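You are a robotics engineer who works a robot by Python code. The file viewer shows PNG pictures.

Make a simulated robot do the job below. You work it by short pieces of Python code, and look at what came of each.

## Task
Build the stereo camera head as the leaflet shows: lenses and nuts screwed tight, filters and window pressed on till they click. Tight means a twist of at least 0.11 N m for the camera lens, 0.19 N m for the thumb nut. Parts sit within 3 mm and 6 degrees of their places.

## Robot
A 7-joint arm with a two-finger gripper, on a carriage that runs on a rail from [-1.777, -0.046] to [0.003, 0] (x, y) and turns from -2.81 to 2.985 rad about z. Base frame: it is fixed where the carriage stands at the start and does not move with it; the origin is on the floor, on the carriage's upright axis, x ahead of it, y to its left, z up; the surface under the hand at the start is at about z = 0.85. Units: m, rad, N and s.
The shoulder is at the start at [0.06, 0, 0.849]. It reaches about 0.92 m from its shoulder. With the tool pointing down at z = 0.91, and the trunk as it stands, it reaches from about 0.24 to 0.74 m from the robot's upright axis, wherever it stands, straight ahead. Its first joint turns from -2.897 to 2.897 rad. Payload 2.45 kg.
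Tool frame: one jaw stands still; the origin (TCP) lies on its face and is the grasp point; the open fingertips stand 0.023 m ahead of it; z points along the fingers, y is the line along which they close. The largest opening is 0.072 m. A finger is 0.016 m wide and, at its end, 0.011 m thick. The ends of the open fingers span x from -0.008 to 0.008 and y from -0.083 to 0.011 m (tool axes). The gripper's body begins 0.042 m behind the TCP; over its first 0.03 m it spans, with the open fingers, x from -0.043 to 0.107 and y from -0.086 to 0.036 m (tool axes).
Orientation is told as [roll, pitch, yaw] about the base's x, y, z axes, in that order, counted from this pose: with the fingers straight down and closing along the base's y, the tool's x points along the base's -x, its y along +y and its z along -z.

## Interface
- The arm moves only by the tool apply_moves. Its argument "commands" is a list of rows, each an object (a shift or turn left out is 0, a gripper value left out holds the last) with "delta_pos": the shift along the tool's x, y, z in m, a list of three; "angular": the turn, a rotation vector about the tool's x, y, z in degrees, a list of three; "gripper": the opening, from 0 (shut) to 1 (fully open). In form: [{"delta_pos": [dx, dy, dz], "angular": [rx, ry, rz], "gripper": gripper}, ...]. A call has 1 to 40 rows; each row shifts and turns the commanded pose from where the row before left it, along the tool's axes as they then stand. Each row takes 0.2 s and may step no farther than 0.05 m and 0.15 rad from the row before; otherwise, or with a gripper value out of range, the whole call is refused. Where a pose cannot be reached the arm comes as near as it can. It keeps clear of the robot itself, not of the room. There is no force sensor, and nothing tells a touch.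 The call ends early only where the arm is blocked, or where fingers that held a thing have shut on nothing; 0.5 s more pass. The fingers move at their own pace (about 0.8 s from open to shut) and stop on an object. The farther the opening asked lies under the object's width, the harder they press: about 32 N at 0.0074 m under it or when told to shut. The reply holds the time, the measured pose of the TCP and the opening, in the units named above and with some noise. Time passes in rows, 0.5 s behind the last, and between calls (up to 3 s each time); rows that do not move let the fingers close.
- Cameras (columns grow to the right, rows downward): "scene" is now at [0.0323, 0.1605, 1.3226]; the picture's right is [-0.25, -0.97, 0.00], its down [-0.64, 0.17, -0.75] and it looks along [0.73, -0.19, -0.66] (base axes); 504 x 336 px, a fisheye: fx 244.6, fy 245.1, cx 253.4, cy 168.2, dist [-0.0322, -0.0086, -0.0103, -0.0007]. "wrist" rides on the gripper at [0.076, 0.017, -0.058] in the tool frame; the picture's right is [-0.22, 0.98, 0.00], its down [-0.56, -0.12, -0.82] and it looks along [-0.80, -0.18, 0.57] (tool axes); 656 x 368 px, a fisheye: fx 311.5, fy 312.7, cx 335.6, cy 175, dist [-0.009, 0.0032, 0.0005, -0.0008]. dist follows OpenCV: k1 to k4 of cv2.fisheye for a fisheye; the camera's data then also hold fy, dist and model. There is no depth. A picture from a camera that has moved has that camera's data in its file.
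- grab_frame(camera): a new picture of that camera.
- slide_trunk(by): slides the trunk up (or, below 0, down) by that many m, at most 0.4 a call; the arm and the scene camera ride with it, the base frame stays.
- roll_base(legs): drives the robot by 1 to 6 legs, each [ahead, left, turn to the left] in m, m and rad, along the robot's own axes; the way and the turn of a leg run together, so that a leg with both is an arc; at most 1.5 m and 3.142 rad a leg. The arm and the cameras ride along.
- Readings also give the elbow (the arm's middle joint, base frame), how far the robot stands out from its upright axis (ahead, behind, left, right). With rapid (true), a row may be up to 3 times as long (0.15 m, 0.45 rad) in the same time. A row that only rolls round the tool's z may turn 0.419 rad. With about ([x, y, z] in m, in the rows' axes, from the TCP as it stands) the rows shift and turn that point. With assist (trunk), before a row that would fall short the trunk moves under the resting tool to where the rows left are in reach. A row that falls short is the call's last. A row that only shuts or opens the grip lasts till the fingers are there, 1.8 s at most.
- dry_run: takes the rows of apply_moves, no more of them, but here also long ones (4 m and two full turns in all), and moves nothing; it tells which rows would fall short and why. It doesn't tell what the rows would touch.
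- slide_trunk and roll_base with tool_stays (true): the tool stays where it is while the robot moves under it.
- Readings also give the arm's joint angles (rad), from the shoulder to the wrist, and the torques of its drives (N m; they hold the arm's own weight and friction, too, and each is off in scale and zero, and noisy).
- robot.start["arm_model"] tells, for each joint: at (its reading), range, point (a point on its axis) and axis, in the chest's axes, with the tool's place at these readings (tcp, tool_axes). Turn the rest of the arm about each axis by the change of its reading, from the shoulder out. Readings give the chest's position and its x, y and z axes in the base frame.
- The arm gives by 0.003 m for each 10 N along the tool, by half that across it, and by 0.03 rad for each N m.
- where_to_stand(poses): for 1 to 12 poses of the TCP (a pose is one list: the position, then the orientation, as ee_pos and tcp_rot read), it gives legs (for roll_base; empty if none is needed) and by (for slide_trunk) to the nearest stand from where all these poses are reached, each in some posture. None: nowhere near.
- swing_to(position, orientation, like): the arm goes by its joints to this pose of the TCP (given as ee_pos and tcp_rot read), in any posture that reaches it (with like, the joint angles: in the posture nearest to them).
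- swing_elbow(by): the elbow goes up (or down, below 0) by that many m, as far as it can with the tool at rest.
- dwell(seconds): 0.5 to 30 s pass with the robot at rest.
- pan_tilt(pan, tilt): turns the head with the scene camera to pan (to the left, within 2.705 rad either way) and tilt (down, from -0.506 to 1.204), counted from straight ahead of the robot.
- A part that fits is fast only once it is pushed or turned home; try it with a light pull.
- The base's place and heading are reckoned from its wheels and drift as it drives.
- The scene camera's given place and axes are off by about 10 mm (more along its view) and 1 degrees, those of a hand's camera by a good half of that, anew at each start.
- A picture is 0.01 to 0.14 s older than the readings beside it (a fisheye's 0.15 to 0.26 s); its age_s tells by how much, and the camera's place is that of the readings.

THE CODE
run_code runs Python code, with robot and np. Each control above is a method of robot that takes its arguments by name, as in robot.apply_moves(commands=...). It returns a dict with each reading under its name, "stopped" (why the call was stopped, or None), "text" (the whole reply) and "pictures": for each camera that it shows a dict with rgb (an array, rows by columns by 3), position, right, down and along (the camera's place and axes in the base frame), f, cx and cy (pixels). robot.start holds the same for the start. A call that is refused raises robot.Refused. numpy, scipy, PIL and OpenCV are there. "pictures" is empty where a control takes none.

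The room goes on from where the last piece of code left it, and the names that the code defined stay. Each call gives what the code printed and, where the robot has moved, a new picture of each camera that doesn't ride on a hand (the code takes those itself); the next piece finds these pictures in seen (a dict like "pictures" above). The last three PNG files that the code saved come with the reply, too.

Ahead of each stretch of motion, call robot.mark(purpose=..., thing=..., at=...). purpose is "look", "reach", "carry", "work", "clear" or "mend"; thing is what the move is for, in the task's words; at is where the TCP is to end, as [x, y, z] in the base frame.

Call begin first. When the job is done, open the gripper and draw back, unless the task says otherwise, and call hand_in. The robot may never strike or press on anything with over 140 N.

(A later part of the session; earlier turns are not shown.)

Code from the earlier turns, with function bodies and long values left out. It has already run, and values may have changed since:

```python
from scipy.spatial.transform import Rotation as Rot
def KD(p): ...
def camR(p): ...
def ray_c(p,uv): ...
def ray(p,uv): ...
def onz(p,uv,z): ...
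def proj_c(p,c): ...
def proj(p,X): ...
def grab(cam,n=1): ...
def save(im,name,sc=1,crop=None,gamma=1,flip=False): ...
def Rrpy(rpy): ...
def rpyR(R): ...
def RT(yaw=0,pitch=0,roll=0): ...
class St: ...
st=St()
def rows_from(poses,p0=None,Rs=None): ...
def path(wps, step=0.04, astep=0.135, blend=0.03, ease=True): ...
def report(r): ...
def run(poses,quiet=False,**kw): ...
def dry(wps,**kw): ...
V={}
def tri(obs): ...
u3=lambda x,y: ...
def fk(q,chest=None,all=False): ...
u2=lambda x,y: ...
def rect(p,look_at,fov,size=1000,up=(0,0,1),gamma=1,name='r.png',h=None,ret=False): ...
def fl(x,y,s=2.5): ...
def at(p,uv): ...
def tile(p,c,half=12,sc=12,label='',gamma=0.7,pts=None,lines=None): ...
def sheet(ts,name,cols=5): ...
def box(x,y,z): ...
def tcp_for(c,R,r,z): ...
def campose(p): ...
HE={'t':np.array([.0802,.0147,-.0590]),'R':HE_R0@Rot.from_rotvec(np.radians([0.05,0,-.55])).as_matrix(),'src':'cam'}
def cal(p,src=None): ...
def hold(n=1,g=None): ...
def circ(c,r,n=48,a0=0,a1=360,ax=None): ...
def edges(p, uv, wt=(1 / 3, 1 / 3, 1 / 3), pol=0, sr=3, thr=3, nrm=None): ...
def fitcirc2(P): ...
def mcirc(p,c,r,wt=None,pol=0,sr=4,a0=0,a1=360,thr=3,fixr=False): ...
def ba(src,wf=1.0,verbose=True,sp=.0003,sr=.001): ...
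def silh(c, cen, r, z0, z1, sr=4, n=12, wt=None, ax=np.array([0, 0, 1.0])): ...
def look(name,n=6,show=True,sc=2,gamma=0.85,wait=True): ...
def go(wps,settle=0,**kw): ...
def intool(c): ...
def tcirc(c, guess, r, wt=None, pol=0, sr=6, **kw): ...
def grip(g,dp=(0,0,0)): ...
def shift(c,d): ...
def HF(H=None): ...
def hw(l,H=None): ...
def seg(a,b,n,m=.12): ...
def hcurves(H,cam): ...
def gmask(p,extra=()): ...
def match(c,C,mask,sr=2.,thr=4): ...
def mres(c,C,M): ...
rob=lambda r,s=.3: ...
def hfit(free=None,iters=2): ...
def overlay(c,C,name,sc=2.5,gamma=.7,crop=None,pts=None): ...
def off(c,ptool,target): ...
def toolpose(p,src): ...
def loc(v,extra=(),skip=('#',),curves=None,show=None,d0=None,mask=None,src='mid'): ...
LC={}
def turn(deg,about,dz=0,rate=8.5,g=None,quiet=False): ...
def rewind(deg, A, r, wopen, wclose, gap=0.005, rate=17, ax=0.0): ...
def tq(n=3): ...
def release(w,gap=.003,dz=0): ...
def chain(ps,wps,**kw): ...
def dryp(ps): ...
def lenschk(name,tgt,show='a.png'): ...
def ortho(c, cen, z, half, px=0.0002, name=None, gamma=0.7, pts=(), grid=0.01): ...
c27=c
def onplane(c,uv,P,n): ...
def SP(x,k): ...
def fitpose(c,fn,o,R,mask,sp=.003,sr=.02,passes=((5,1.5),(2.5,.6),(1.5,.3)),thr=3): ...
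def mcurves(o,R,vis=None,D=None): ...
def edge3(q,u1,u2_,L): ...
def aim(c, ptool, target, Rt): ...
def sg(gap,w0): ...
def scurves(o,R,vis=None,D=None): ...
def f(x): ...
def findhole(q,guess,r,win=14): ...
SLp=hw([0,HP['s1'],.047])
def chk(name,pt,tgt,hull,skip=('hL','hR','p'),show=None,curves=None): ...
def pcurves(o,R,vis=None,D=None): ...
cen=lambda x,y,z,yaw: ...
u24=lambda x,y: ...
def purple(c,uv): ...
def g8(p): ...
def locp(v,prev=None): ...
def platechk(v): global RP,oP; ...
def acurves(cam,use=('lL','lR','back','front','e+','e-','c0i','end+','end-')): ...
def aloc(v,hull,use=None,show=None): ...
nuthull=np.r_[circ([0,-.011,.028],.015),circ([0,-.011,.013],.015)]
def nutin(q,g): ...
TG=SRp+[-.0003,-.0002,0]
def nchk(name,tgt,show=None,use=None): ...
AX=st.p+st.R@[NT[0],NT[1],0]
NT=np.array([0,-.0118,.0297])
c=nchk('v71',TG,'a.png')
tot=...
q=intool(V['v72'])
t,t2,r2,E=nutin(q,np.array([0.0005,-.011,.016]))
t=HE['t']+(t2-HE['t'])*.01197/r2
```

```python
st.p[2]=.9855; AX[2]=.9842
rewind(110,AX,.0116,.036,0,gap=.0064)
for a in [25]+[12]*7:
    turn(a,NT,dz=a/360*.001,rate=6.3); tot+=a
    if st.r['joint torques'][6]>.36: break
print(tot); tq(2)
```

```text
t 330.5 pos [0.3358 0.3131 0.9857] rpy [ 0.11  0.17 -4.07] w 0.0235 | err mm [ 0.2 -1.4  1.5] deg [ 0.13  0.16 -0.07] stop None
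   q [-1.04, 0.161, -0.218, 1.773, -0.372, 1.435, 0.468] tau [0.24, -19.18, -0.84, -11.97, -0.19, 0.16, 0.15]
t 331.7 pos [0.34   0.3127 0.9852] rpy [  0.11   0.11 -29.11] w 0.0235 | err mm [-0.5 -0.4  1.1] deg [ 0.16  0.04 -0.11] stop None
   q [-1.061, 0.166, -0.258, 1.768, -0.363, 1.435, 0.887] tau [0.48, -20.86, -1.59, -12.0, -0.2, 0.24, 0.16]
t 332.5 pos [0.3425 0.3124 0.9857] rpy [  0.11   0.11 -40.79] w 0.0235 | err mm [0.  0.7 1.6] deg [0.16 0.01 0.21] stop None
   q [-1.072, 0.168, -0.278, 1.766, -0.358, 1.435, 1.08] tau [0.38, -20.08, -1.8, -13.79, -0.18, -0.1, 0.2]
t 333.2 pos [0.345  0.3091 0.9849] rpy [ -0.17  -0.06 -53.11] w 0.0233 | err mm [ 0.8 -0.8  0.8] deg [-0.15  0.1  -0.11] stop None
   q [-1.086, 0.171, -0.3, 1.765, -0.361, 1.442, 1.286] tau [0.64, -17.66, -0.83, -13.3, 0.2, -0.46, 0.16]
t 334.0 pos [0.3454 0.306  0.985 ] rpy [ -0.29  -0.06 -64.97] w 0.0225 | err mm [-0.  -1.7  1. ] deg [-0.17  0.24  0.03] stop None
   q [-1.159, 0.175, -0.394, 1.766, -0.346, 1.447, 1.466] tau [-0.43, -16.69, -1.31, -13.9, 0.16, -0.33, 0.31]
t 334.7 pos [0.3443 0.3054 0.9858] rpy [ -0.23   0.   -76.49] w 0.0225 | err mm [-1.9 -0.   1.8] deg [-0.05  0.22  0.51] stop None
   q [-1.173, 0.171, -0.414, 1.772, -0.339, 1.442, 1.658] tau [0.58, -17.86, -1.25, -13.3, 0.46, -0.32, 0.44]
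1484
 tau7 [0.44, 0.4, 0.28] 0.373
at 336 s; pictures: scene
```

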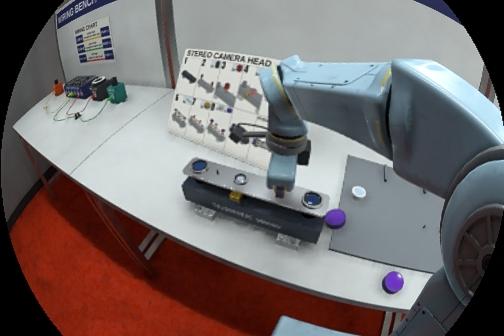

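```python
c28=cal('v28','mid')
NB=tri([(LC['v24'],u2(1251,320)),(c28,(170+416/5-.5,20+1063/5-.5)),(c27,u2(467,302))]); print(NB); NB[2]=.8644
Rg=RT(60)
ps=release(.036,.005,.001); p1=ps[-1][0]
ps=chain(ps,[(p1+[0,0,.03],None),(tcp_for(NB,Rg,.0165,1.0)+[.01,.15,0],RT(30)),(tcp_for(NB,Rg,.0165,.915),Rg)],step=.045,blend=.025,astep=.147)
dryp(ps)
assert np.linalg.norm(NB[:2]-[.275,-.11])<.015
robot.mark(purpose='clear',thing='thumb nut',at=list(p1+[0,0,.03])); run(ps[:2])
robot.mark(purpose='reach',thing='thumb nut',at=list(tcp_for(NB,Rg,.012,.881))); run(ps[2:])
look('v73'); c=cal('v73','mid')
g=findhole(c,NB,.003,10); cc,rr,E,e=mcirc(c,g,.0032,sr=2); print(cc,rr,e,(cc-c['e'])@c['T']); c2_,r2,E2,e=mcirc(c,cc,.012,sr=2); print(c2_,r2,e)
```

```text
[ 0.2718 -0.108   0.8639]
21 every row is in reach
t 336.4 pos [0.3524 0.3053 0.985 ] rpy [ -0.34  -0.11 -77.35] w 0.0361 | err mm [ 1.3 -1.2  0. ] deg [-0.19  0.31 -0.35] stop None
   q [-1.166, 0.183, -0.417, 1.756, -0.339, 1.452, 1.658] tau [-0.07, -18.28, -0.99, -11.58, 0.15, 0.09, 0.16]
t 340.5 pos [ 0.2561 -0.1004  0.9159] rpy [ 0.11 -0.23 60.1 ] w 0.0361 | err mm [-1.4 -0.7  0.9] deg [ 0.26 -0.02  0.1 ] stop None
   q [-1.183, -0.824, -0.92, 2.438, -1.112, 1.592, -0.895] tau [-1.13, 16.09, 6.57, -10.04, -0.14, -0.13, 0.16]
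v73 ee-cmd [-1.  -0.3  1.1] cam-cmd [-0.5 -0.   1.5] rot [ 0.1  -0.11 -0.01] w 0.0361 tau [0.06, 15.84, 6.1, -10.21, -0.08, -0.02, 0.15]
[ 0.2718 -0.1072  0.8644] 0.0031937467035243793 0.060141968881027595 [-0.001  -0.0166  0.0519]
[ 0.2718 -0.1072  0.8644] 0.012023433077499543 0.10864872363573058
at 341 s; pictures: scene, v73.png
```

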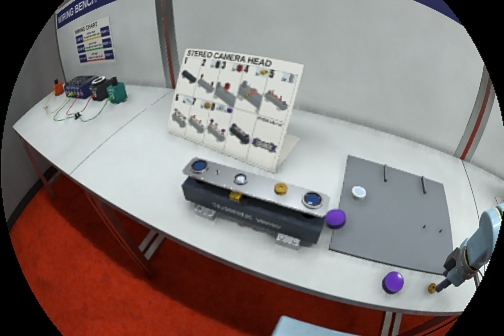

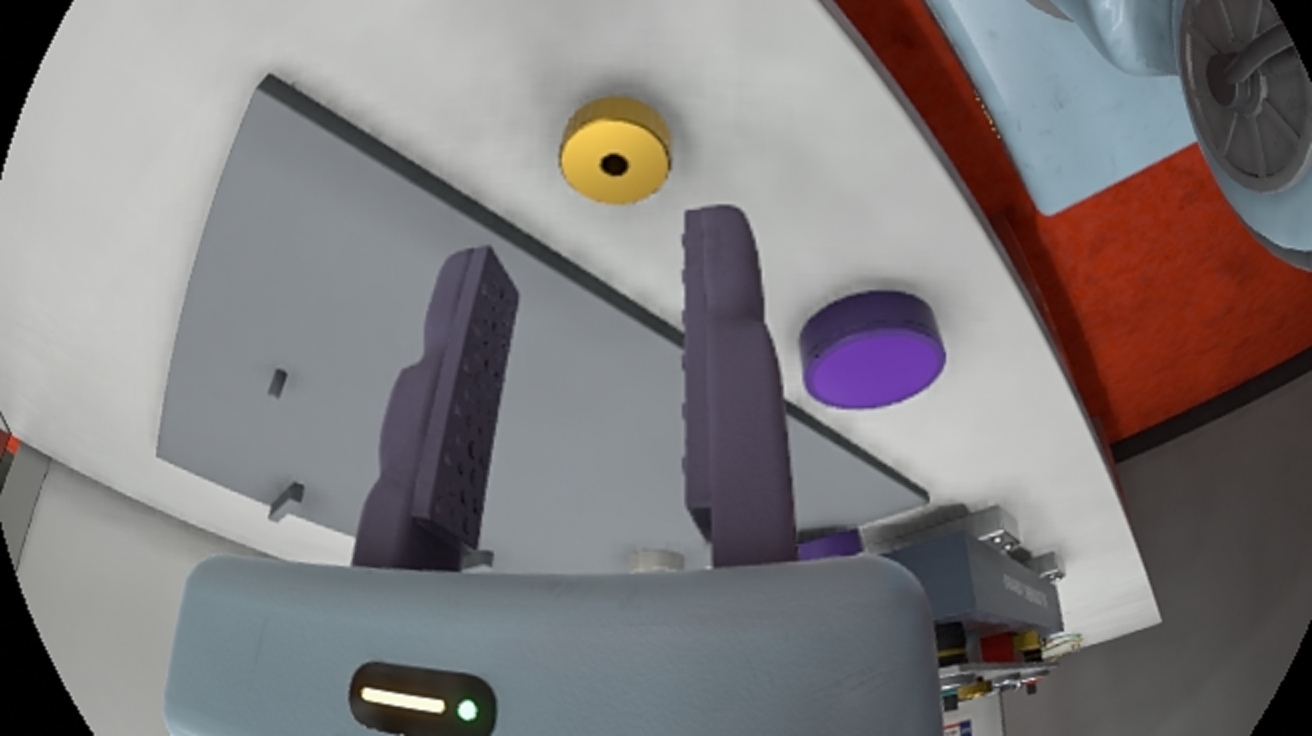

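```python
pn,Rn=aim(c,[0,-.0158,.0158],cc,RT(60)); dry([(pn,Rn)],step=.02)
go([(pn,Rn)],step=.02)
look('v74',show=False); q=intool(V['v74'])
t,t2,r2,E=nutin(q,findhole(q,np.array([0,-.0158,.0158]),.003,10)); t=HE['t']+(t2-HE['t'])*.01197/r2; print(t)
overlay(q,[],'a.png',6,crop=(230,70,390,200),pts=E)
assert abs(t[0])<.003 and abs(t[1]+.0158)<.0025 and abs(t[2]-.0158)<.003
grip(0.0,(t[0]*.8,t[1]+.0129,(t[2]-.0158)*.6))
NT=np.array([0,-.0115,.0302]); R1=RT(192); tg=SLp-R1@NT
wps=[(st.p+[.005,0,.07],None),(tg+[0,-.27,.03],RT(140)),(tg+[0,0,.028],R1),(tg+[0,0,.012],R1)]
dry(wps,step=.045,astep=.147,blend=.03)
```

```text
4 every row is in reach
t 342.1 pos [ 0.2584 -0.0985  0.8811] rpy [ 0.06 -0.17 59.93] w 0.0361 | err mm [-0.4  0.6  2.2] deg [ 0.28 -0.15 -0.08] stop None
   q [-1.237, -0.827, -1.019, 2.519, -1.147, 1.47, -0.785] tau [0.58, 15.89, 6.56, -9.71, -0.12, 0.08, 0.08]
v74 ee-cmd [-0.6  0.6  2.6] cam-cmd [-0.6  1.3  3.6] rot [ 0.24 -0.21 -0.07] w 0.0361 tau [-0.28, 16.12, 5.9, -9.59, -0.12, 0.02, 0.05]
 nut hole [  1.5089 -15.8413  15.8   ] 3.23 0.06  top [  1.516  -15.8402  15.8   ] 11.89 0.08
[ 0.001  -0.0161  0.0163]
t 343.5 pos [ 0.2614 -0.1016  0.8809] rpy [ 0.06 -0.17 59.93] w 0.0223 | err mm [ 0.2 -0.2  2.3] deg [ 0.28 -0.15 -0.08] stop None
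   q [-1.237, -0.826, -1.028, 2.512, -1.15, 1.471, -0.796] tau [-0.27, 16.1, 6.4, -9.47, -0.13, 0.0, 0.07]
20 every row is in reach
at 344 s; pictures: scene, a.png
```

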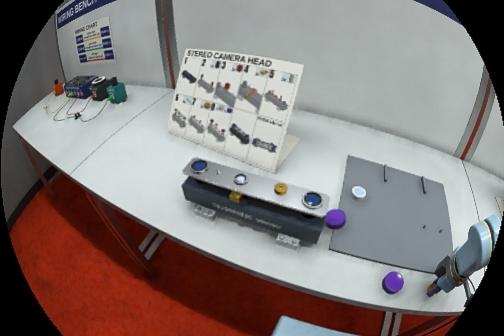

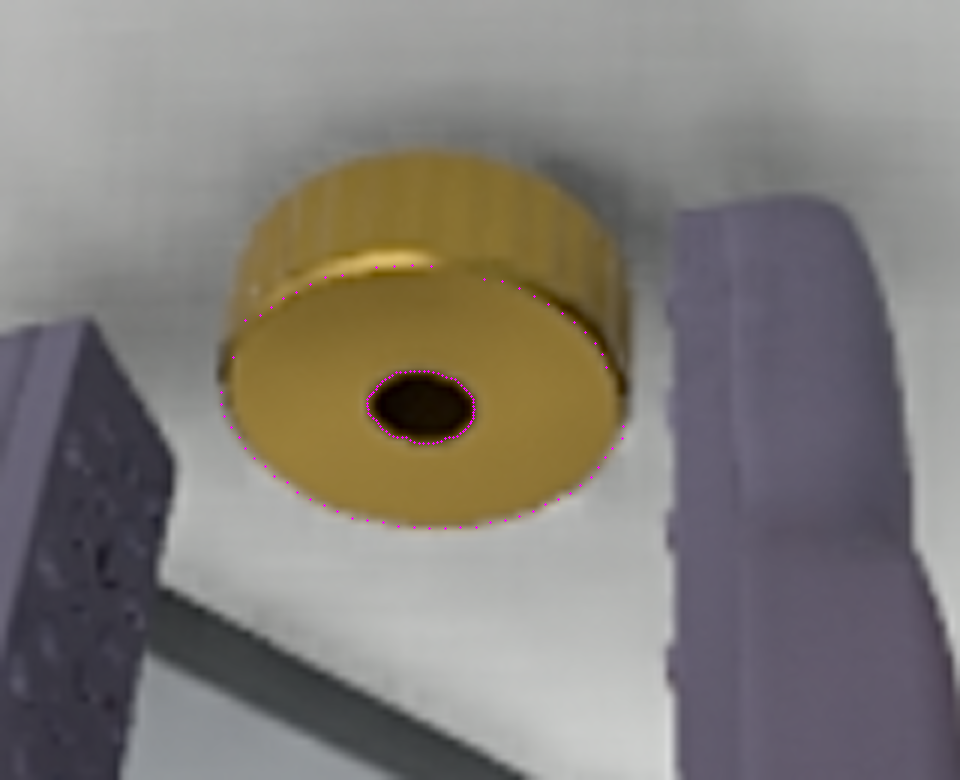

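```python
st.p[2]+=.0015
robot.mark(purpose='carry',thing='thumb nut',at=list(tg-[0,0,.008]))
wps[-1]=(tg+[0,0,.007],R1)
go(wps,step=.045,astep=.147,blend=.03)
def nchk(name,tgt,show=None,use=None,upd=True):
    global NT
    look(name,show=False); c=aloc(name,[nuthull],use,show); t,t2,r2,E=nutin(intool(c),NT-[0,0,.0145]); t=HE['t']+(t2-HE['t'])*.01197/r2; print(' nut top',t*1e3)
    if upd and abs(r2-.012)<.0005: NT=t+[0,0,.0145]
    st.d=off(c,NT,tgt); st.E=E; return c
TG=SLp.copy(); c=nchk('v75',TG,'b.png'); overlay(c,[circ(TG,.0025,20),circ(TG-[0,0,.012],.003,20)],'a.png',9,crop=(260,55,380,175),pts=st.E)
```

```text
t 352.4 pos [0.3346 0.429  1.0031] rpy [  -0.11    0.   -168.22] w 0.0219 | err mm [ 0.4 -0.7 -0.7] deg [ 0.11  0.02 -0.22] stop None
   q [-0.483, 0.468, 0.805, 1.401, -0.846, 1.693, -2.576] tau [0.6, -25.27, 4.26, -11.55, 0.14, -0.03, 0.11]
v75 ee-cmd [ 0.5 -0.9 -0.5] cam-cmd [-1.2  1.5  0.3] rot [ 0.12  0.2  -0.36] w 0.0219 tau [-0.21, -25.35, 4.04, -11.86, 0.09, 0.02, 0.12]
 loc: corr [ 0.33 -0.04  0.24] [-0.03 -0.05  0.16] n 129 210 med 0.25 sd [0.05 0.05 0.06] | true-cmd [-0.02  0.24  0.11]
 nut hole [  0.292  -10.8568  15.7   ] 3.24 0.06  top [  0.3895 -10.9734  15.7   ] 11.62 0.14
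 nut top [ -1.9938 -11.7569  17.9512]
 offset mm [-2.06  0.14  4.89] tilt [-0.14  0.09]
at 353 s; pictures: scene, b.png, a.png
```

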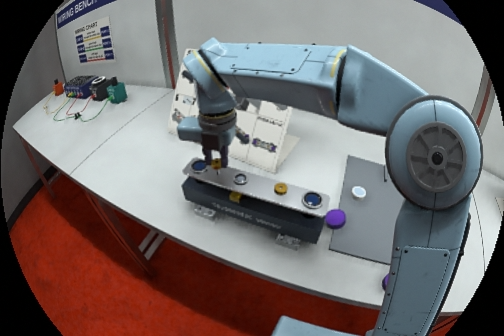

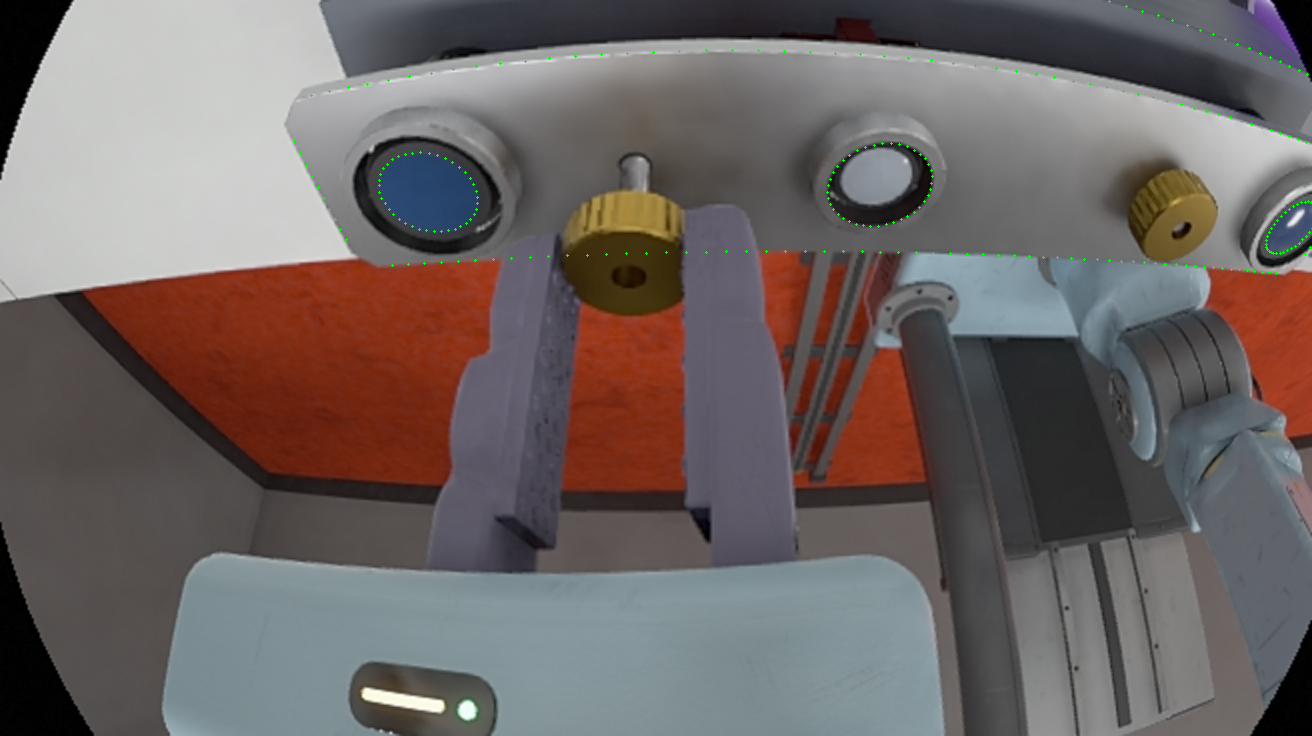

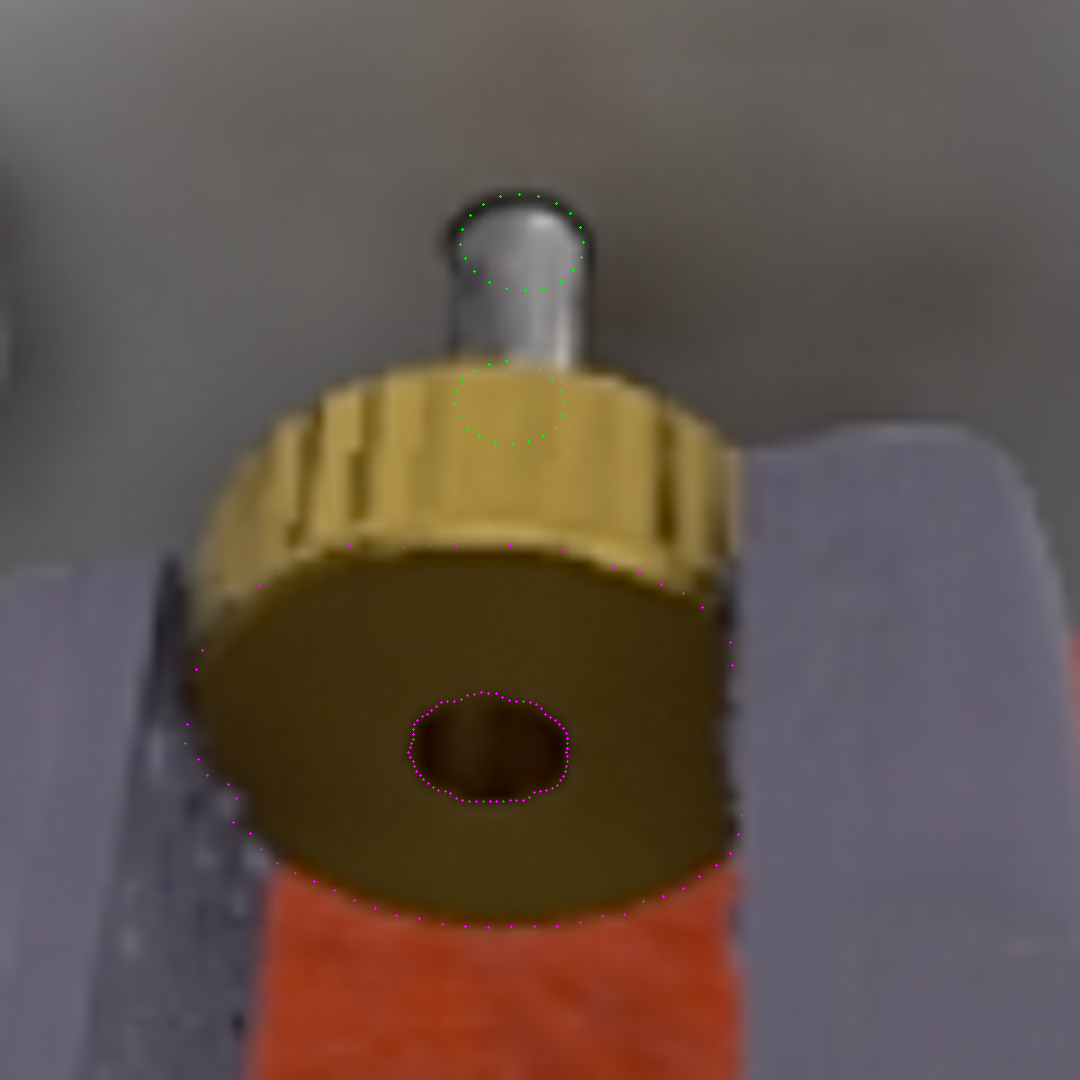

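```python
NT=np.array([-.0007,-.0112,.0311]); TG=SLp+[-.0003,0,0]; d=off(c,NT,TG)
go([(st.p-d*[.9,.9,1]+[0,0,.0015],None)],step=.004)
c=nchk('v76',TG,upd=False); overlay(c,[circ(TG,.0025,20),circ(TG-[0,0,.012],.003,20)],'a.png',9,crop=(260,55,380,175),pts=st.E)
```

```text
offset mm [-0.38 -0.14  6.24] tilt [-0.14  0.09]
t 353.8 pos [0.335  0.4301 0.999 ] rpy [  -0.11   -0.17 -168.39] w 0.0219 | err mm [ 0.4  0.2 -0.1] deg [ 0.08  0.19 -0.39] stop None
   q [-0.48, 0.473, 0.805, 1.41, -0.843, 1.679, -2.567] tau [0.13, -25.27, 4.02, -11.2, 0.15, -0.07, 0.14]
v76 ee-cmd [ 0.4  0.1 -0.2] cam-cmd [-0.   1.6  0.5] rot [ 0.14  0.2  -0.38] w 0.0219 tau [-0.04, -25.38, 4.12, -11.85, 0.07, -0.02, 0.05]
 loc: corr [ 0.63 -0.44 -0.24] [ 0.01 -0.05  0.12] n 116 201 med 0.33 sd [0.06 0.06 0.06] | true-cmd [ 0.84  0.42 -0.08]
 nut hole [ -0.6554 -11.2202  16.6   ] 3.29 0.06  top [ -0.6069 -11.2555  16.6   ] 11.74 0.13
 nut top [ -2.2242 -11.7863  18.1268]
 offset mm [0.83 0.2  1.32] tilt [-0.15  0.15]
at 354 s; pictures: scene, a.png
```

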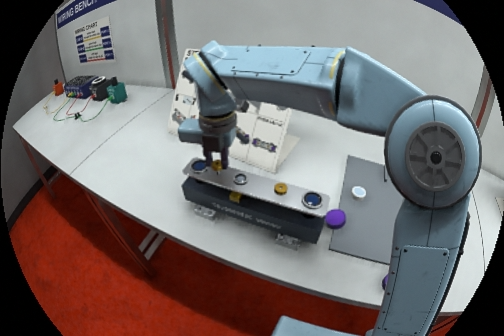

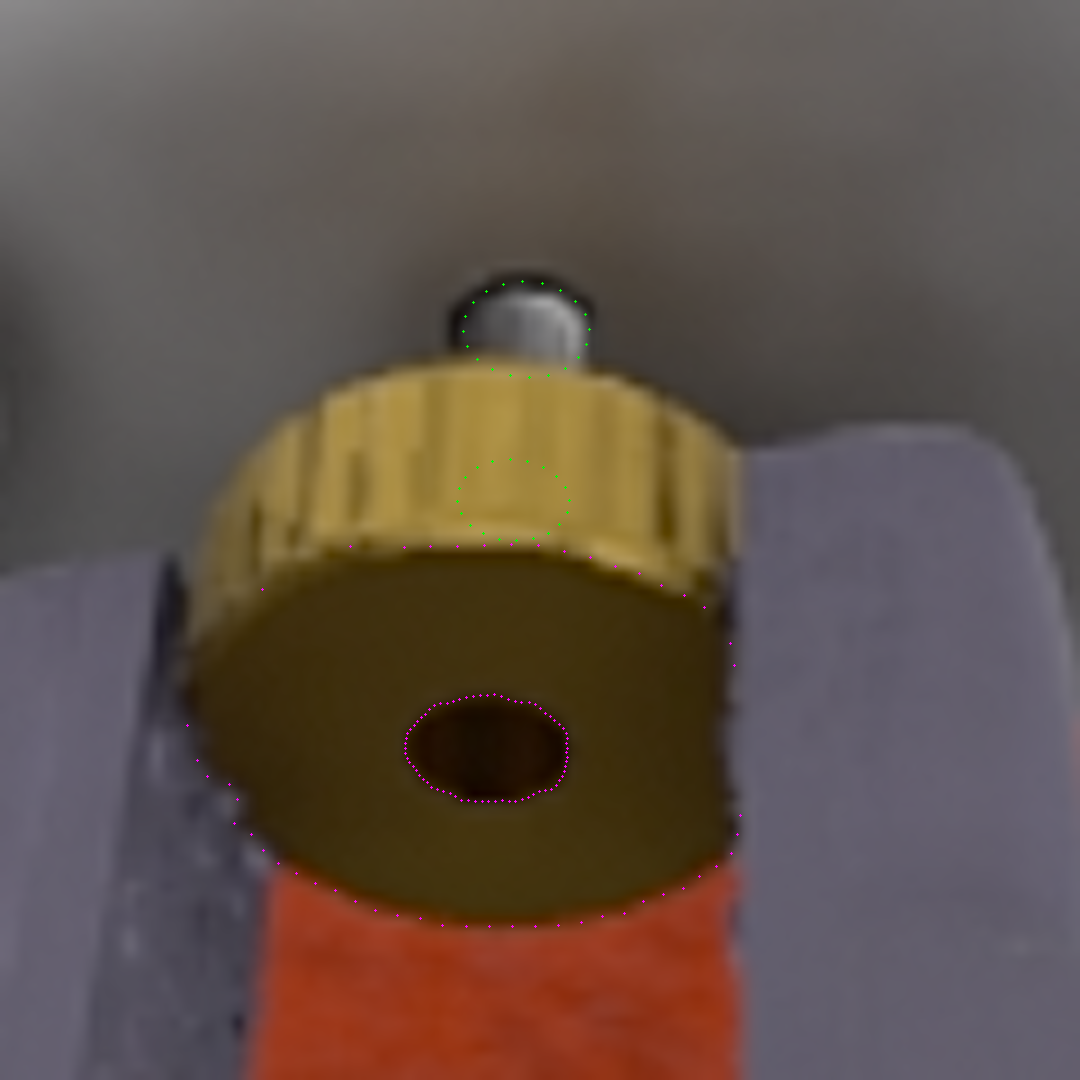

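```python
p0=st.p+[-.0004,-.0001,0]
go([(p0+[0,0,-.0003],None),(p0+[0,0,-.0046],None)],step=.0016,blend=0,ease=False)
c=nchk('v77',TG,upd=False)
if st.d[2]<-.0025:
    go([(st.p+[0,0,-.0097-st.d[2]],None)],step=.003)
    c=nchk('v78',TG,upd=False)
overlay(c,[circ(TG,.0025,20),circ(TG-[0,0,.012],.003,20)],'a.png',9,crop=(260,55,380,175),pts=st.E)
```

```text
t 355.4 pos [0.3337 0.4298 0.994 ] rpy [  -0.11   -0.17 -168.39] w 0.0219 | err mm [-0.5  0.  -0.5] deg [ 0.08  0.19 -0.39] stop None
   q [-0.478, 0.475, 0.805, 1.422, -0.838, 1.662, -2.559] tau [0.11, -24.47, 3.79, -12.26, 0.0, -0.09, 0.13]
v77 ee-cmd [-0.4  0.  -0.5] cam-cmd [-0.8  0.8 -0.3] rot [ 0.09  0.17 -0.34] w 0.0219 tau [0.08, -24.85, 3.95, -11.84, -0.05, -0.09, 0.09]
 loc: corr [1.29 0.3  0.36] [ 0.02 -0.04  0.13] n 118 201 med 0.29 sd [0.05 0.05 0.05] | true-cmd [ 0.73  0.71 -0.02]
 nut hole [ -0.6711 -11.2149  16.6   ] 3.26 0.06  top [ -0.605  -11.2438  16.6   ] 11.76 0.14
 nut top [ -2.0326 -11.7121  17.9478]
 offset mm [ 0.32  0.37 -3.23] tilt [-0.13  0.11]
t 356.8 pos [0.3341 0.4288 0.9902] rpy [  -0.17   -0.29 -168.22] w 0.0219 | err mm [-0.1 -1.   2.2] deg [ 0.11  0.32 -0.22] stop None
   q [-0.475, 0.476, 0.806, 1.436, -0.831, 1.642, -2.548] tau [2.41, -21.77, 1.99, -9.23, -0.51, -0.02, 0.12]
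v78 ee-cmd [-0.1 -1.   2.2] cam-cmd [-0.6  0.3  1.9] rot [ 0.18  0.33 -0.2 ] w 0.0219 tau [1.75, -21.41, 1.79, -9.72, -0.58, -0.01, 0.09]
 loc: corr [ 0.6   0.86 -0.28] [-0.   -0.05  0.09] n 105 196 med 0.34 sd [0.05 0.05 0.05] | true-cmd [0.29 0.52 1.74]
 nut hole [ -0.4206 -11.1486  16.6   ] 3.3 0.06  top [ -0.3669 -11.1651  16.6   ] 11.87 0.09
 nut top [ -1.0448 -11.3875  17.2418]
 offset mm [-0.21  0.21 -7.92] tilt [-0.28  0.17]
at 357 s; pictures: scene, a.png
```

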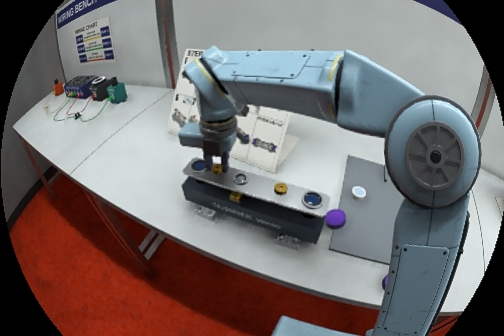

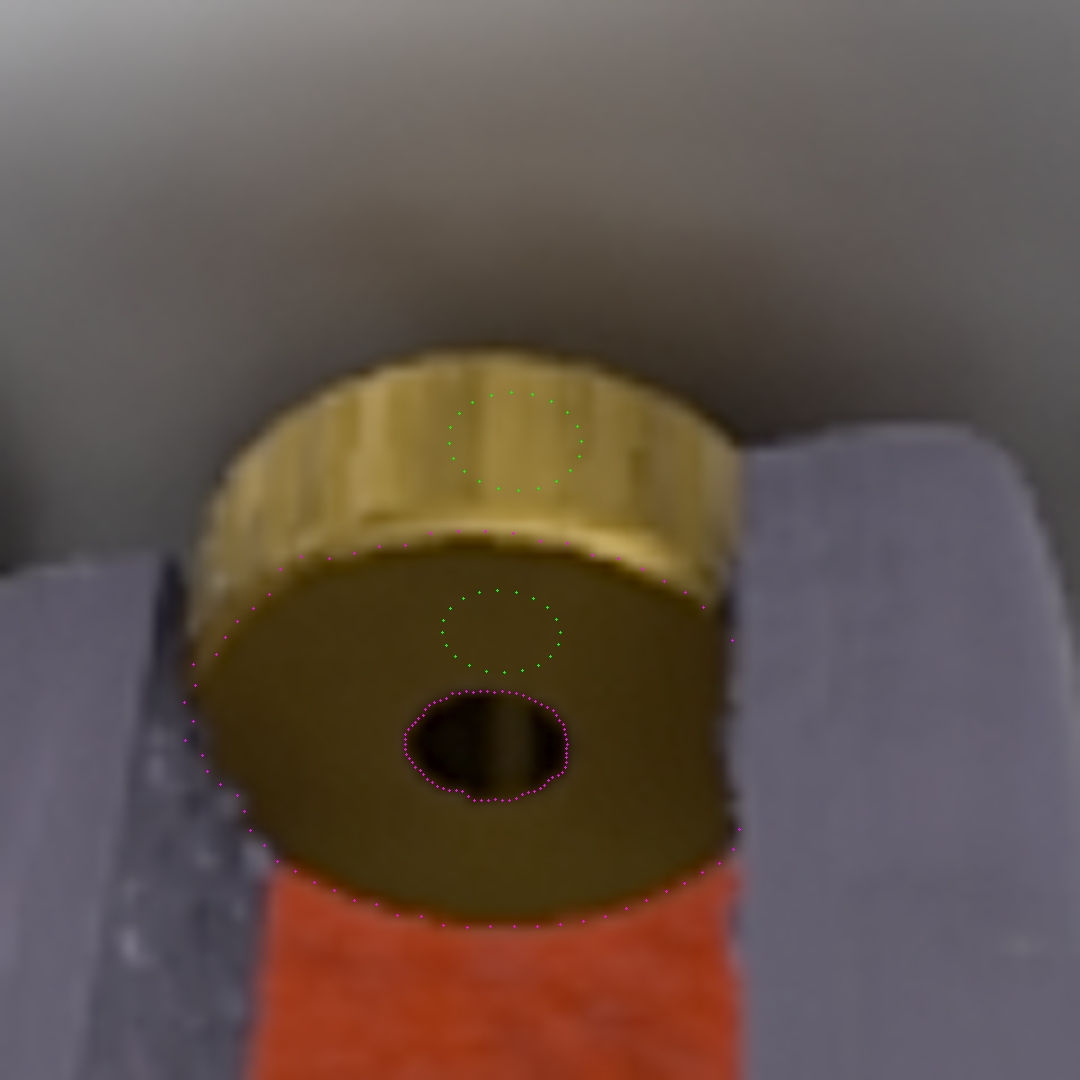

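```python
def rewind(deg,A,r,wopen,wclose,gap=.005,rate=17,ax=0.,lift=0.):
    Rs=st.R.copy(); n=int(np.ceil(deg/rate)); A=np.array(A,float)
    P=lambda R,rr,z=0:A+R@np.array([-ax,rr,0])+[0,0,z]
    ps=[(P(Rs,r+gap*.4),Rs,wopen/.072),(P(Rs,r+gap,lift*.5),Rs,None)]
    w=np.r_[.5,np.ones(n-1),.5]
    for a in np.cumsum(w)/w.sum()*deg:
        R=Rs@Rot.from_euler('z',-a,degrees=True).as_matrix(); ps.append((P(R,r+gap,lift),R,None))
    ps+=[(P(R,r+gap*.3,lift*.2),R,None),(P(R,r),R,None),(P(R,r),R,wclose/.072)]
    return run(ps,rapid=True)
robot.mark(purpose='work',thing='thumb nut',at=list(st.p))
NT=np.array([-.0008,-.0112,.0314]); AX=st.p+st.R@[NT[0],NT[1],0]; print(AX,TG)
turn(306,NT,dz=.0006); c=nchk('v79',TG,'a.png')
AX[2]=.9881; AX[0]-=.0002
rewind(306,AX,.0116,.036,0,gap=.0064,lift=.002); c=nchk('v80',TG); print(c['e'])
```

```text
[0.331  0.4405 0.988 ] [0.3315 0.441  0.9666]
t 364.9 pos [0.3413 0.4366 0.9888] rpy [  -0.06   -0.11 -114.42] w 0.0219 | err mm [-0.3 -0.1  1.4] deg [-0.08  0.1  -0.42] stop None
   q [-1.155, 0.415, -0.236, 1.396, -0.38, 1.604, 2.433] tau [0.97, -24.61, -2.32, -10.8, -0.16, -0.32, 0.13]
v79 ee-cmd [-0.3 -0.1  1.4] cam-cmd [-1.3  1.1  0.9] rot [-0.11  0.14 -0.39] w 0.0219 tau [1.77, -24.19, -2.44, -11.13, -0.26, -0.21, 0.15]
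 loc: corr [ 0.89 -0.59 -0.44] [ 0.24 -0.03  0.11] n 122 198 med 0.24 sd [0.05 0.03 0.08] | true-cmd [ 0.08 -0.1   0.7 ]
 nut hole [ -0.8844 -11.2997  16.9   ] 3.31 0.07  top [ -0.7953 -11.1977  16.9   ] 12.05 0.09
 nut top [ -0.2303 -11.0131  16.3657]
 offset mm [-0.04  0.03 -9.34] tilt [-0.11  0.13]
t 370.6 pos [0.334  0.4292 0.9882] rpy [   0.     -0.06 -168.28] w 0.0233 | err mm [0.7 0.  0.1] deg [-0.01  0.06 -0.28] stop None
   q [-0.485, 0.471, 0.789, 1.44, -0.824, 1.635, -2.55] tau [0.55, -24.47, 3.05, -11.73, -0.13, 0.11, 0.09]
v80 ee-cmd [0.7 0.  0.1] cam-cmd [-0.2  1.2  0.9] rot [ 0.1   0.08 -0.32] w 0.0233 tau [1.28, -24.84, 3.02, -11.77, -0.21, 0.08, 0.11]
 loc: corr [ 1.67  0.01 -0.  ] [-0.02 -0.03  0.03] n 105 196 med 0.37 sd [0.05 0.05 0.05] | true-cmd [1.93 0.62 0.52]
 nut hole [ -1.1963 -11.6728  16.3657] 3.26 0.07  top [ -1.1186 -11.8287  16.3657] 11.93 0.11
 nut top [ -1.3578 -11.9083  16.5894]
 offset mm [-0.11  0.27 -9.07] tilt [-0.05  0.07]
[0.3352 0.4298 0.9886]
at 371 s; pictures: scene, a.png
```

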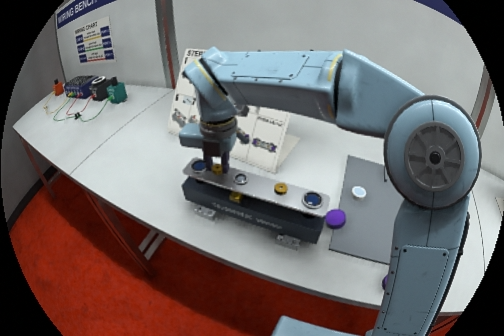

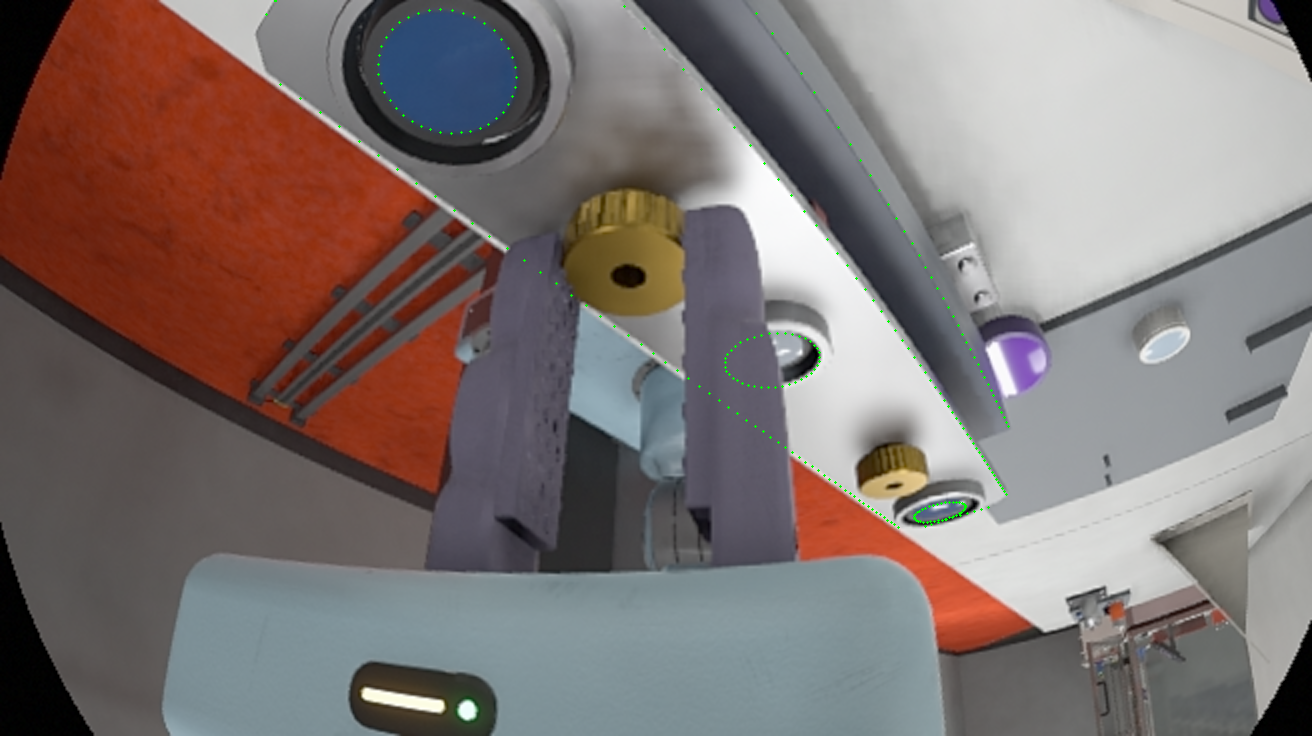

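```python
tot=306
for k,zt in enumerate((.9878,.9872,None)):
    turn(306,[NT[0]*.6,-st.r['grip_width']/2-.0002],dz=.001); tot+=306
    if st.r['joint torques'][6]>.26 or zt is None: break
    AX[2]=zt-(c['e'][2]-V[list(V)[-1]]['cmd'][0][2])-.0002
    rewind(306,AX,.0116,.036,0,gap=.0064,lift=.002); c=nchk('v8%d'%(k+1),TG); print(c['e'])
print(tot); c0_=c; zoff=c['e'][2]-V[list(V)[-1]]['cmd'][0][2]; c=nchk('v83',TG,'a.png')
```

```text
t 378.7 pos [0.3417 0.4372 0.9877] rpy [  -0.11    0.17 -114.25] w 0.0225 | err mm [0.5 0.7 0.6] deg [ 0.2   0.03 -0.25] stop None
   q [-1.164, 0.414, -0.25, 1.401, -0.367, 1.593, 2.433] tau [0.01, -29.67, -2.08, -11.6, 0.09, 0.36, 0.07]
t 384.0 pos [0.3345 0.4303 0.9878] rpy [   0.11   -0.06 -167.99] w 0.023 | err mm [1.2 1.1 0.7] deg [-0.12  0.03  0.01] stop None
   q [-0.492, 0.469, 0.778, 1.442, -0.82, 1.634, -2.555] tau [-1.12, -24.02, 4.09, -11.25, 0.18, 0.13, 0.11]
v81 ee-cmd [1.2 1.1 0.7] cam-cmd [-0.7  0.7  1.4] rot [-0.06  0.01 -0.07] w 0.023 tau [-0.76, -24.81, 4.36, -10.61, 0.28, 0.03, 0.15]
 loc: corr [ 1.55 -0.16 -0.35] [ 0.04 -0.03  0.09] n 107 201 med 0.34 sd [0.05 0.05 0.05] | true-cmd [1.82 0.72 0.71]
 nut hole [ -1.3565 -11.6992  16.5894] 3.32 0.08  top [ -1.2404 -11.839   16.5894] 12.01 0.12
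 nut top [ -0.9943 -11.7571  16.3589]
 offset mm [ 0.14  0.22 -9.7 ] tilt [ 0.02 -0.03]
[0.3351 0.4299 0.9878]
t 392.2 pos [0.342  0.4351 0.9864] rpy [  -0.06    0.17 -114.08] w 0.0223 | err mm [ 0.8 -1.2  0.3] deg [ 0.18 -0.02 -0.08] stop None
   q [-1.168, 0.412, -0.255, 1.408, -0.363, 1.587, 2.429] tau [0.02, -28.79, -1.09, -12.76, 0.14, 0.22, 0.04]
t 397.6 pos [0.3341 0.4289 0.9887] rpy [   0.29    0.   -167.99] w 0.0232 | err mm [ 0.8 -0.3  2.4] deg [-0.28 -0.06  0.01] stop None
   q [-0.478, 0.475, 0.805, 1.438, -0.838, 1.646, -2.55] tau [-0.5, -24.18, 3.92, -11.1, 0.16, 0.12, 0.14]
v82 ee-cmd [ 0.8 -0.3  2.4] cam-cmd [-1.4  0.4  2.1] rot [-0.19 -0.    0.04] w 0.0232 tau [0.06, -24.87, 3.81, -10.86, 0.17, 0.17, 0.15]
 loc: corr [1.14 0.58 0.29] [ 0.01 -0.06  0.06] n 112 201 med 0.37 sd [0.05 0.05 0.05] | true-cmd [0.87 0.64 2.54]
 nut hole [  1.8465 -11.0339  16.3589] 3.23 0.06  top [  1.8532 -11.035   16.3589] 11.68 0.09
 nut top [ -0.1116 -11.6945  18.266 ]
 offset mm [  0.08   0.17 -10.6 ] tilt [ 0.06 -0.19]
[0.3341 0.4298 0.9888]
t 405.7 pos [0.342  0.4367 0.9888] rpy [  -0.06   -0.17 -114.08] w 0.0232 | err mm [0.5 0.7 3.5] deg [-0.13  0.12 -0.08] stop None
   q [-1.154, 0.414, -0.234, 1.401, -0.377, 1.599, 2.433] tau [0.01, -27.55, -2.09, -11.51, -0.07, 0.14, 0.14]
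1224
v83 ee-cmd [0.5 0.7 3.5] cam-cmd [-0.5  1.2  2.5] rot [ 0.02  0.09 -0.13] w 0.0232 tau [0.37, -26.59, -1.34, -11.88, 0.01, 0.08, 0.2]
 loc: corr [-0.1  -0.86 -2.25] [ 0.23 -0.14  0.05] n 133 207 med 0.27 sd [0.05 0.04 0.09] | true-cmd [-0.14  0.09  0.75]
 nut hole [ -0.1582 -11.5323  18.266 ] 3.28 0.06  top [ -0.2524 -11.5653  18.266 ] 11.98 0.17
 nut top [ -0.154  -11.5325  18.1707]
 offset mm [ -0.68  -0.2  -13.24] tilt [0.05 0.25]
at 406 s; pictures: scene, a.png
```

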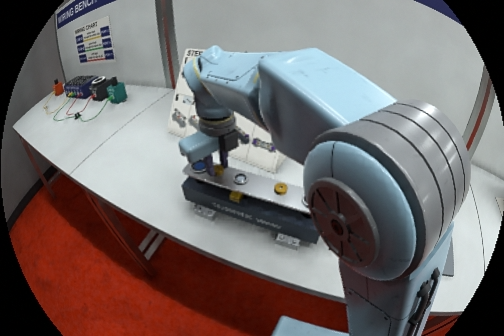

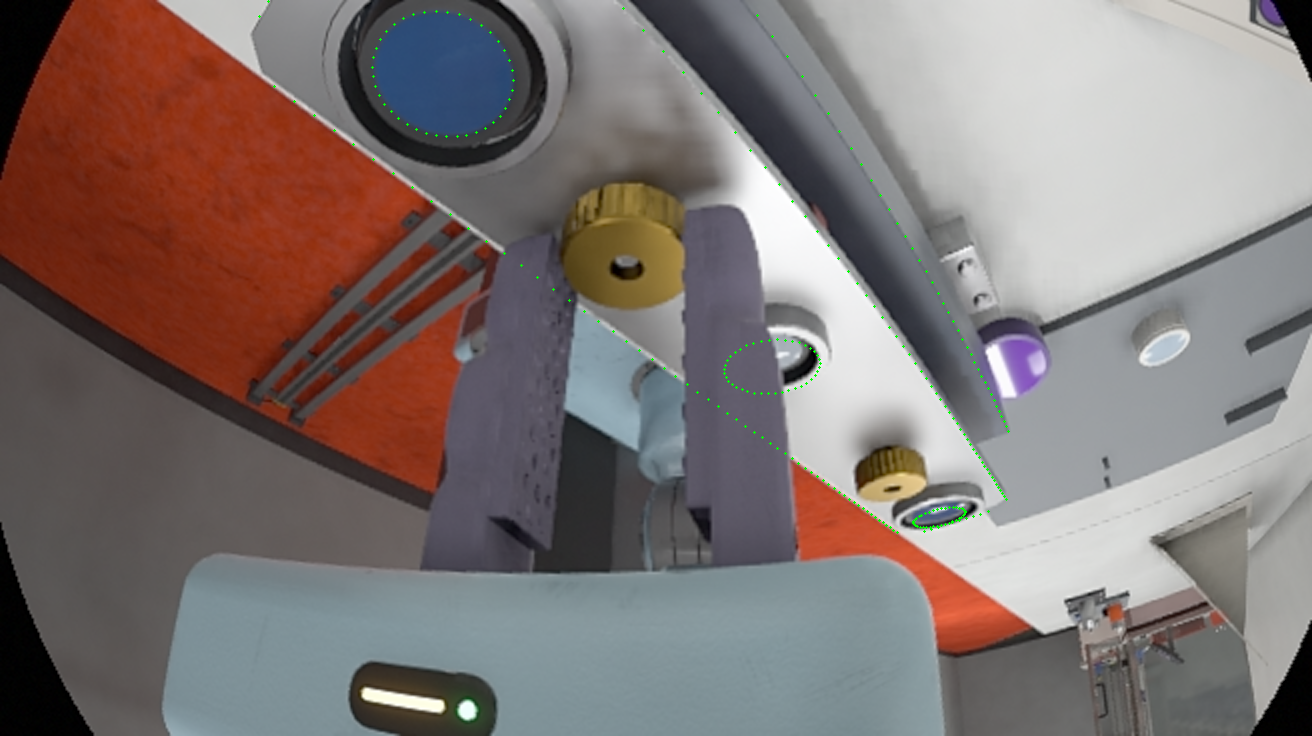

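```python
AX[2]=.9848
rewind(306,AX,.0116,.036,0,gap=.0064,lift=.003); c=nchk('v84',TG); print(c['e'])
ab=[NT[0]*.6,-st.r['grip_width']/2-.0002]
for a in [178,34,17]+[12]*7:
    turn(a,ab,dz=a/360*.001,rate=8.5 if a>12 else 6); tot+=a
    if st.r['joint torques'][6]>.38: break
print(tot); tq(2)
```

```text
t 411.4 pos [0.3345 0.4293 0.9888] rpy [  -0.17   -0.06 -168.05] w 0.0238 | err mm [1.2 0.1 4. ] deg [ 0.16  0.09 -0.05] stop None
   q [-0.482, 0.469, 0.791, 1.443, -0.82, 1.634, -2.553] tau [-1.16, -24.89, 4.49, -11.07, 0.45, 0.09, 0.11]
v84 ee-cmd [1.2 0.1 4. ] cam-cmd [-0.6  1.4  3.6] rot [ 0.21  0.14 -0.08] w 0.0238 tau [-1.05, -25.27, 4.56, -11.37, 0.51, 0.19, 0.11]
 loc: corr [ 1.25 -0.47 -0.13] [-0.04 -0.04  0.05] n 116 200 med 0.35 sd [0.05 0.05 0.05] | true-cmd [1.57 0.29 3.65]
 nut hole [  0.0372 -11.7112  18.1707] 3.28 0.06  top [  0.1399 -11.8816  18.1707] 11.89 0.16
 nut top [ -0.4281 -12.0741  18.723 ]
 offset mm [  0.32   0.33 -11.35] tilt [-0.09  0.17]
[0.3348 0.4295 0.9884]
t 416.5 pos [0.328  0.4521 0.9871] rpy [ 0.   -0.11 13.69] w 0.0238 | err mm [ 0.7 -0.6  2.8] deg [ 0.03 -0.11 -0.31] stop None
   q [-0.901, 0.428, 0.204, 1.375, -0.567, 1.607, 0.389] tau [-0.78, -27.24, 0.73, -11.96, 0.1, 0.22, 0.13]
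t 417.6 pos [0.3353 0.4516 0.9872] rpy [ -0.06  -0.11 -20.28] w 0.0238 | err mm [ 0.9 -0.8  3. ] deg [-0.09 -0.09 -0.28] stop None
   q [-0.967, 0.433, 0.087, 1.36, -0.52, 1.613, 0.925] tau [-0.19, -29.91, 0.48, -13.15, 0.19, -0.09, 0.31]
t 418.4 pos [0.3379 0.4499 0.9881] rpy [  0.17  -0.17 -36.96] w 0.0238 | err mm [ 0.3 -0.9  3.9] deg [ 0.03 -0.24  0.04] stop None
   q [-1.0, 0.431, 0.028, 1.361, -0.494, 1.609, 1.197] tau [-0.02, -26.6, 0.92, -12.59, 0.31, 0.44, 0.13]
t 419.2 pos [0.3392 0.4489 0.9888] rpy [ -0.06   0.11 -49.27] w 0.0225 | err mm [-0.3 -0.2  4.7] deg [ 0.05  0.12 -0.27] stop None
   q [-1.021, 0.431, -0.014, 1.36, -0.473, 1.616, 1.386] tau [-0.18, -27.09, -1.05, -13.2, 0.0, -0.15, 0.08]
t 419.9 pos [0.3413 0.4468 0.9884] rpy [ -0.06   0.06 -60.39] w 0.0225 | err mm [ 0.4 -0.3  4.3] deg [0.02 0.08 0.61] stop None
   q [-1.044, 0.428, -0.054, 1.365, -0.456, 1.613, 1.566] tau [0.28, -27.63, -0.69, -10.93, 0.19, 0.42, 0.45]
1477
 tau7 [0.45, 0.29, 0.22] 0.32
at 421 s; pictures: scene
```

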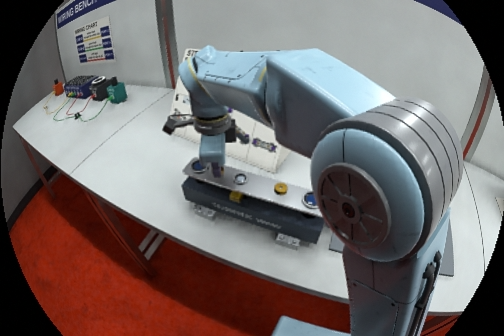

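```python
turn(7,ab,rate=3.5); tq(1)
look('v85',show=False,wait=False); sheet([tile(V[v],(312,128),42,8,v) for v in ('v72','v85')],'a.png'); save(V['v85']['rgb'],'b.png',2)
```

```text
t 421.6 pos [0.3413 0.4454 0.9888] rpy [ -0.11   0.17 -67.38] w 0.0225 | err mm [-0.3 -0.4  4.7] deg [0.12 0.17 0.62] stop None
   q [-1.058, 0.426, -0.079, 1.37, -0.443, 1.609, 1.676] tau [-0.19, -26.74, -1.2, -12.04, 0.25, 0.42, 0.59]
 tau7 [0.59, 0.55] 0.57
v85 ee-cmd [-0.2 -0.5  4.7] cam-cmd [0.8 0.2 4.2] rot [0.01 0.19 0.33] w 0.0225 tau [-0.41, -27.1, -0.78, -12.02, 0.21, 0.13, 0.55]
at 422 s; pictures: scene, a.png, b.png
```

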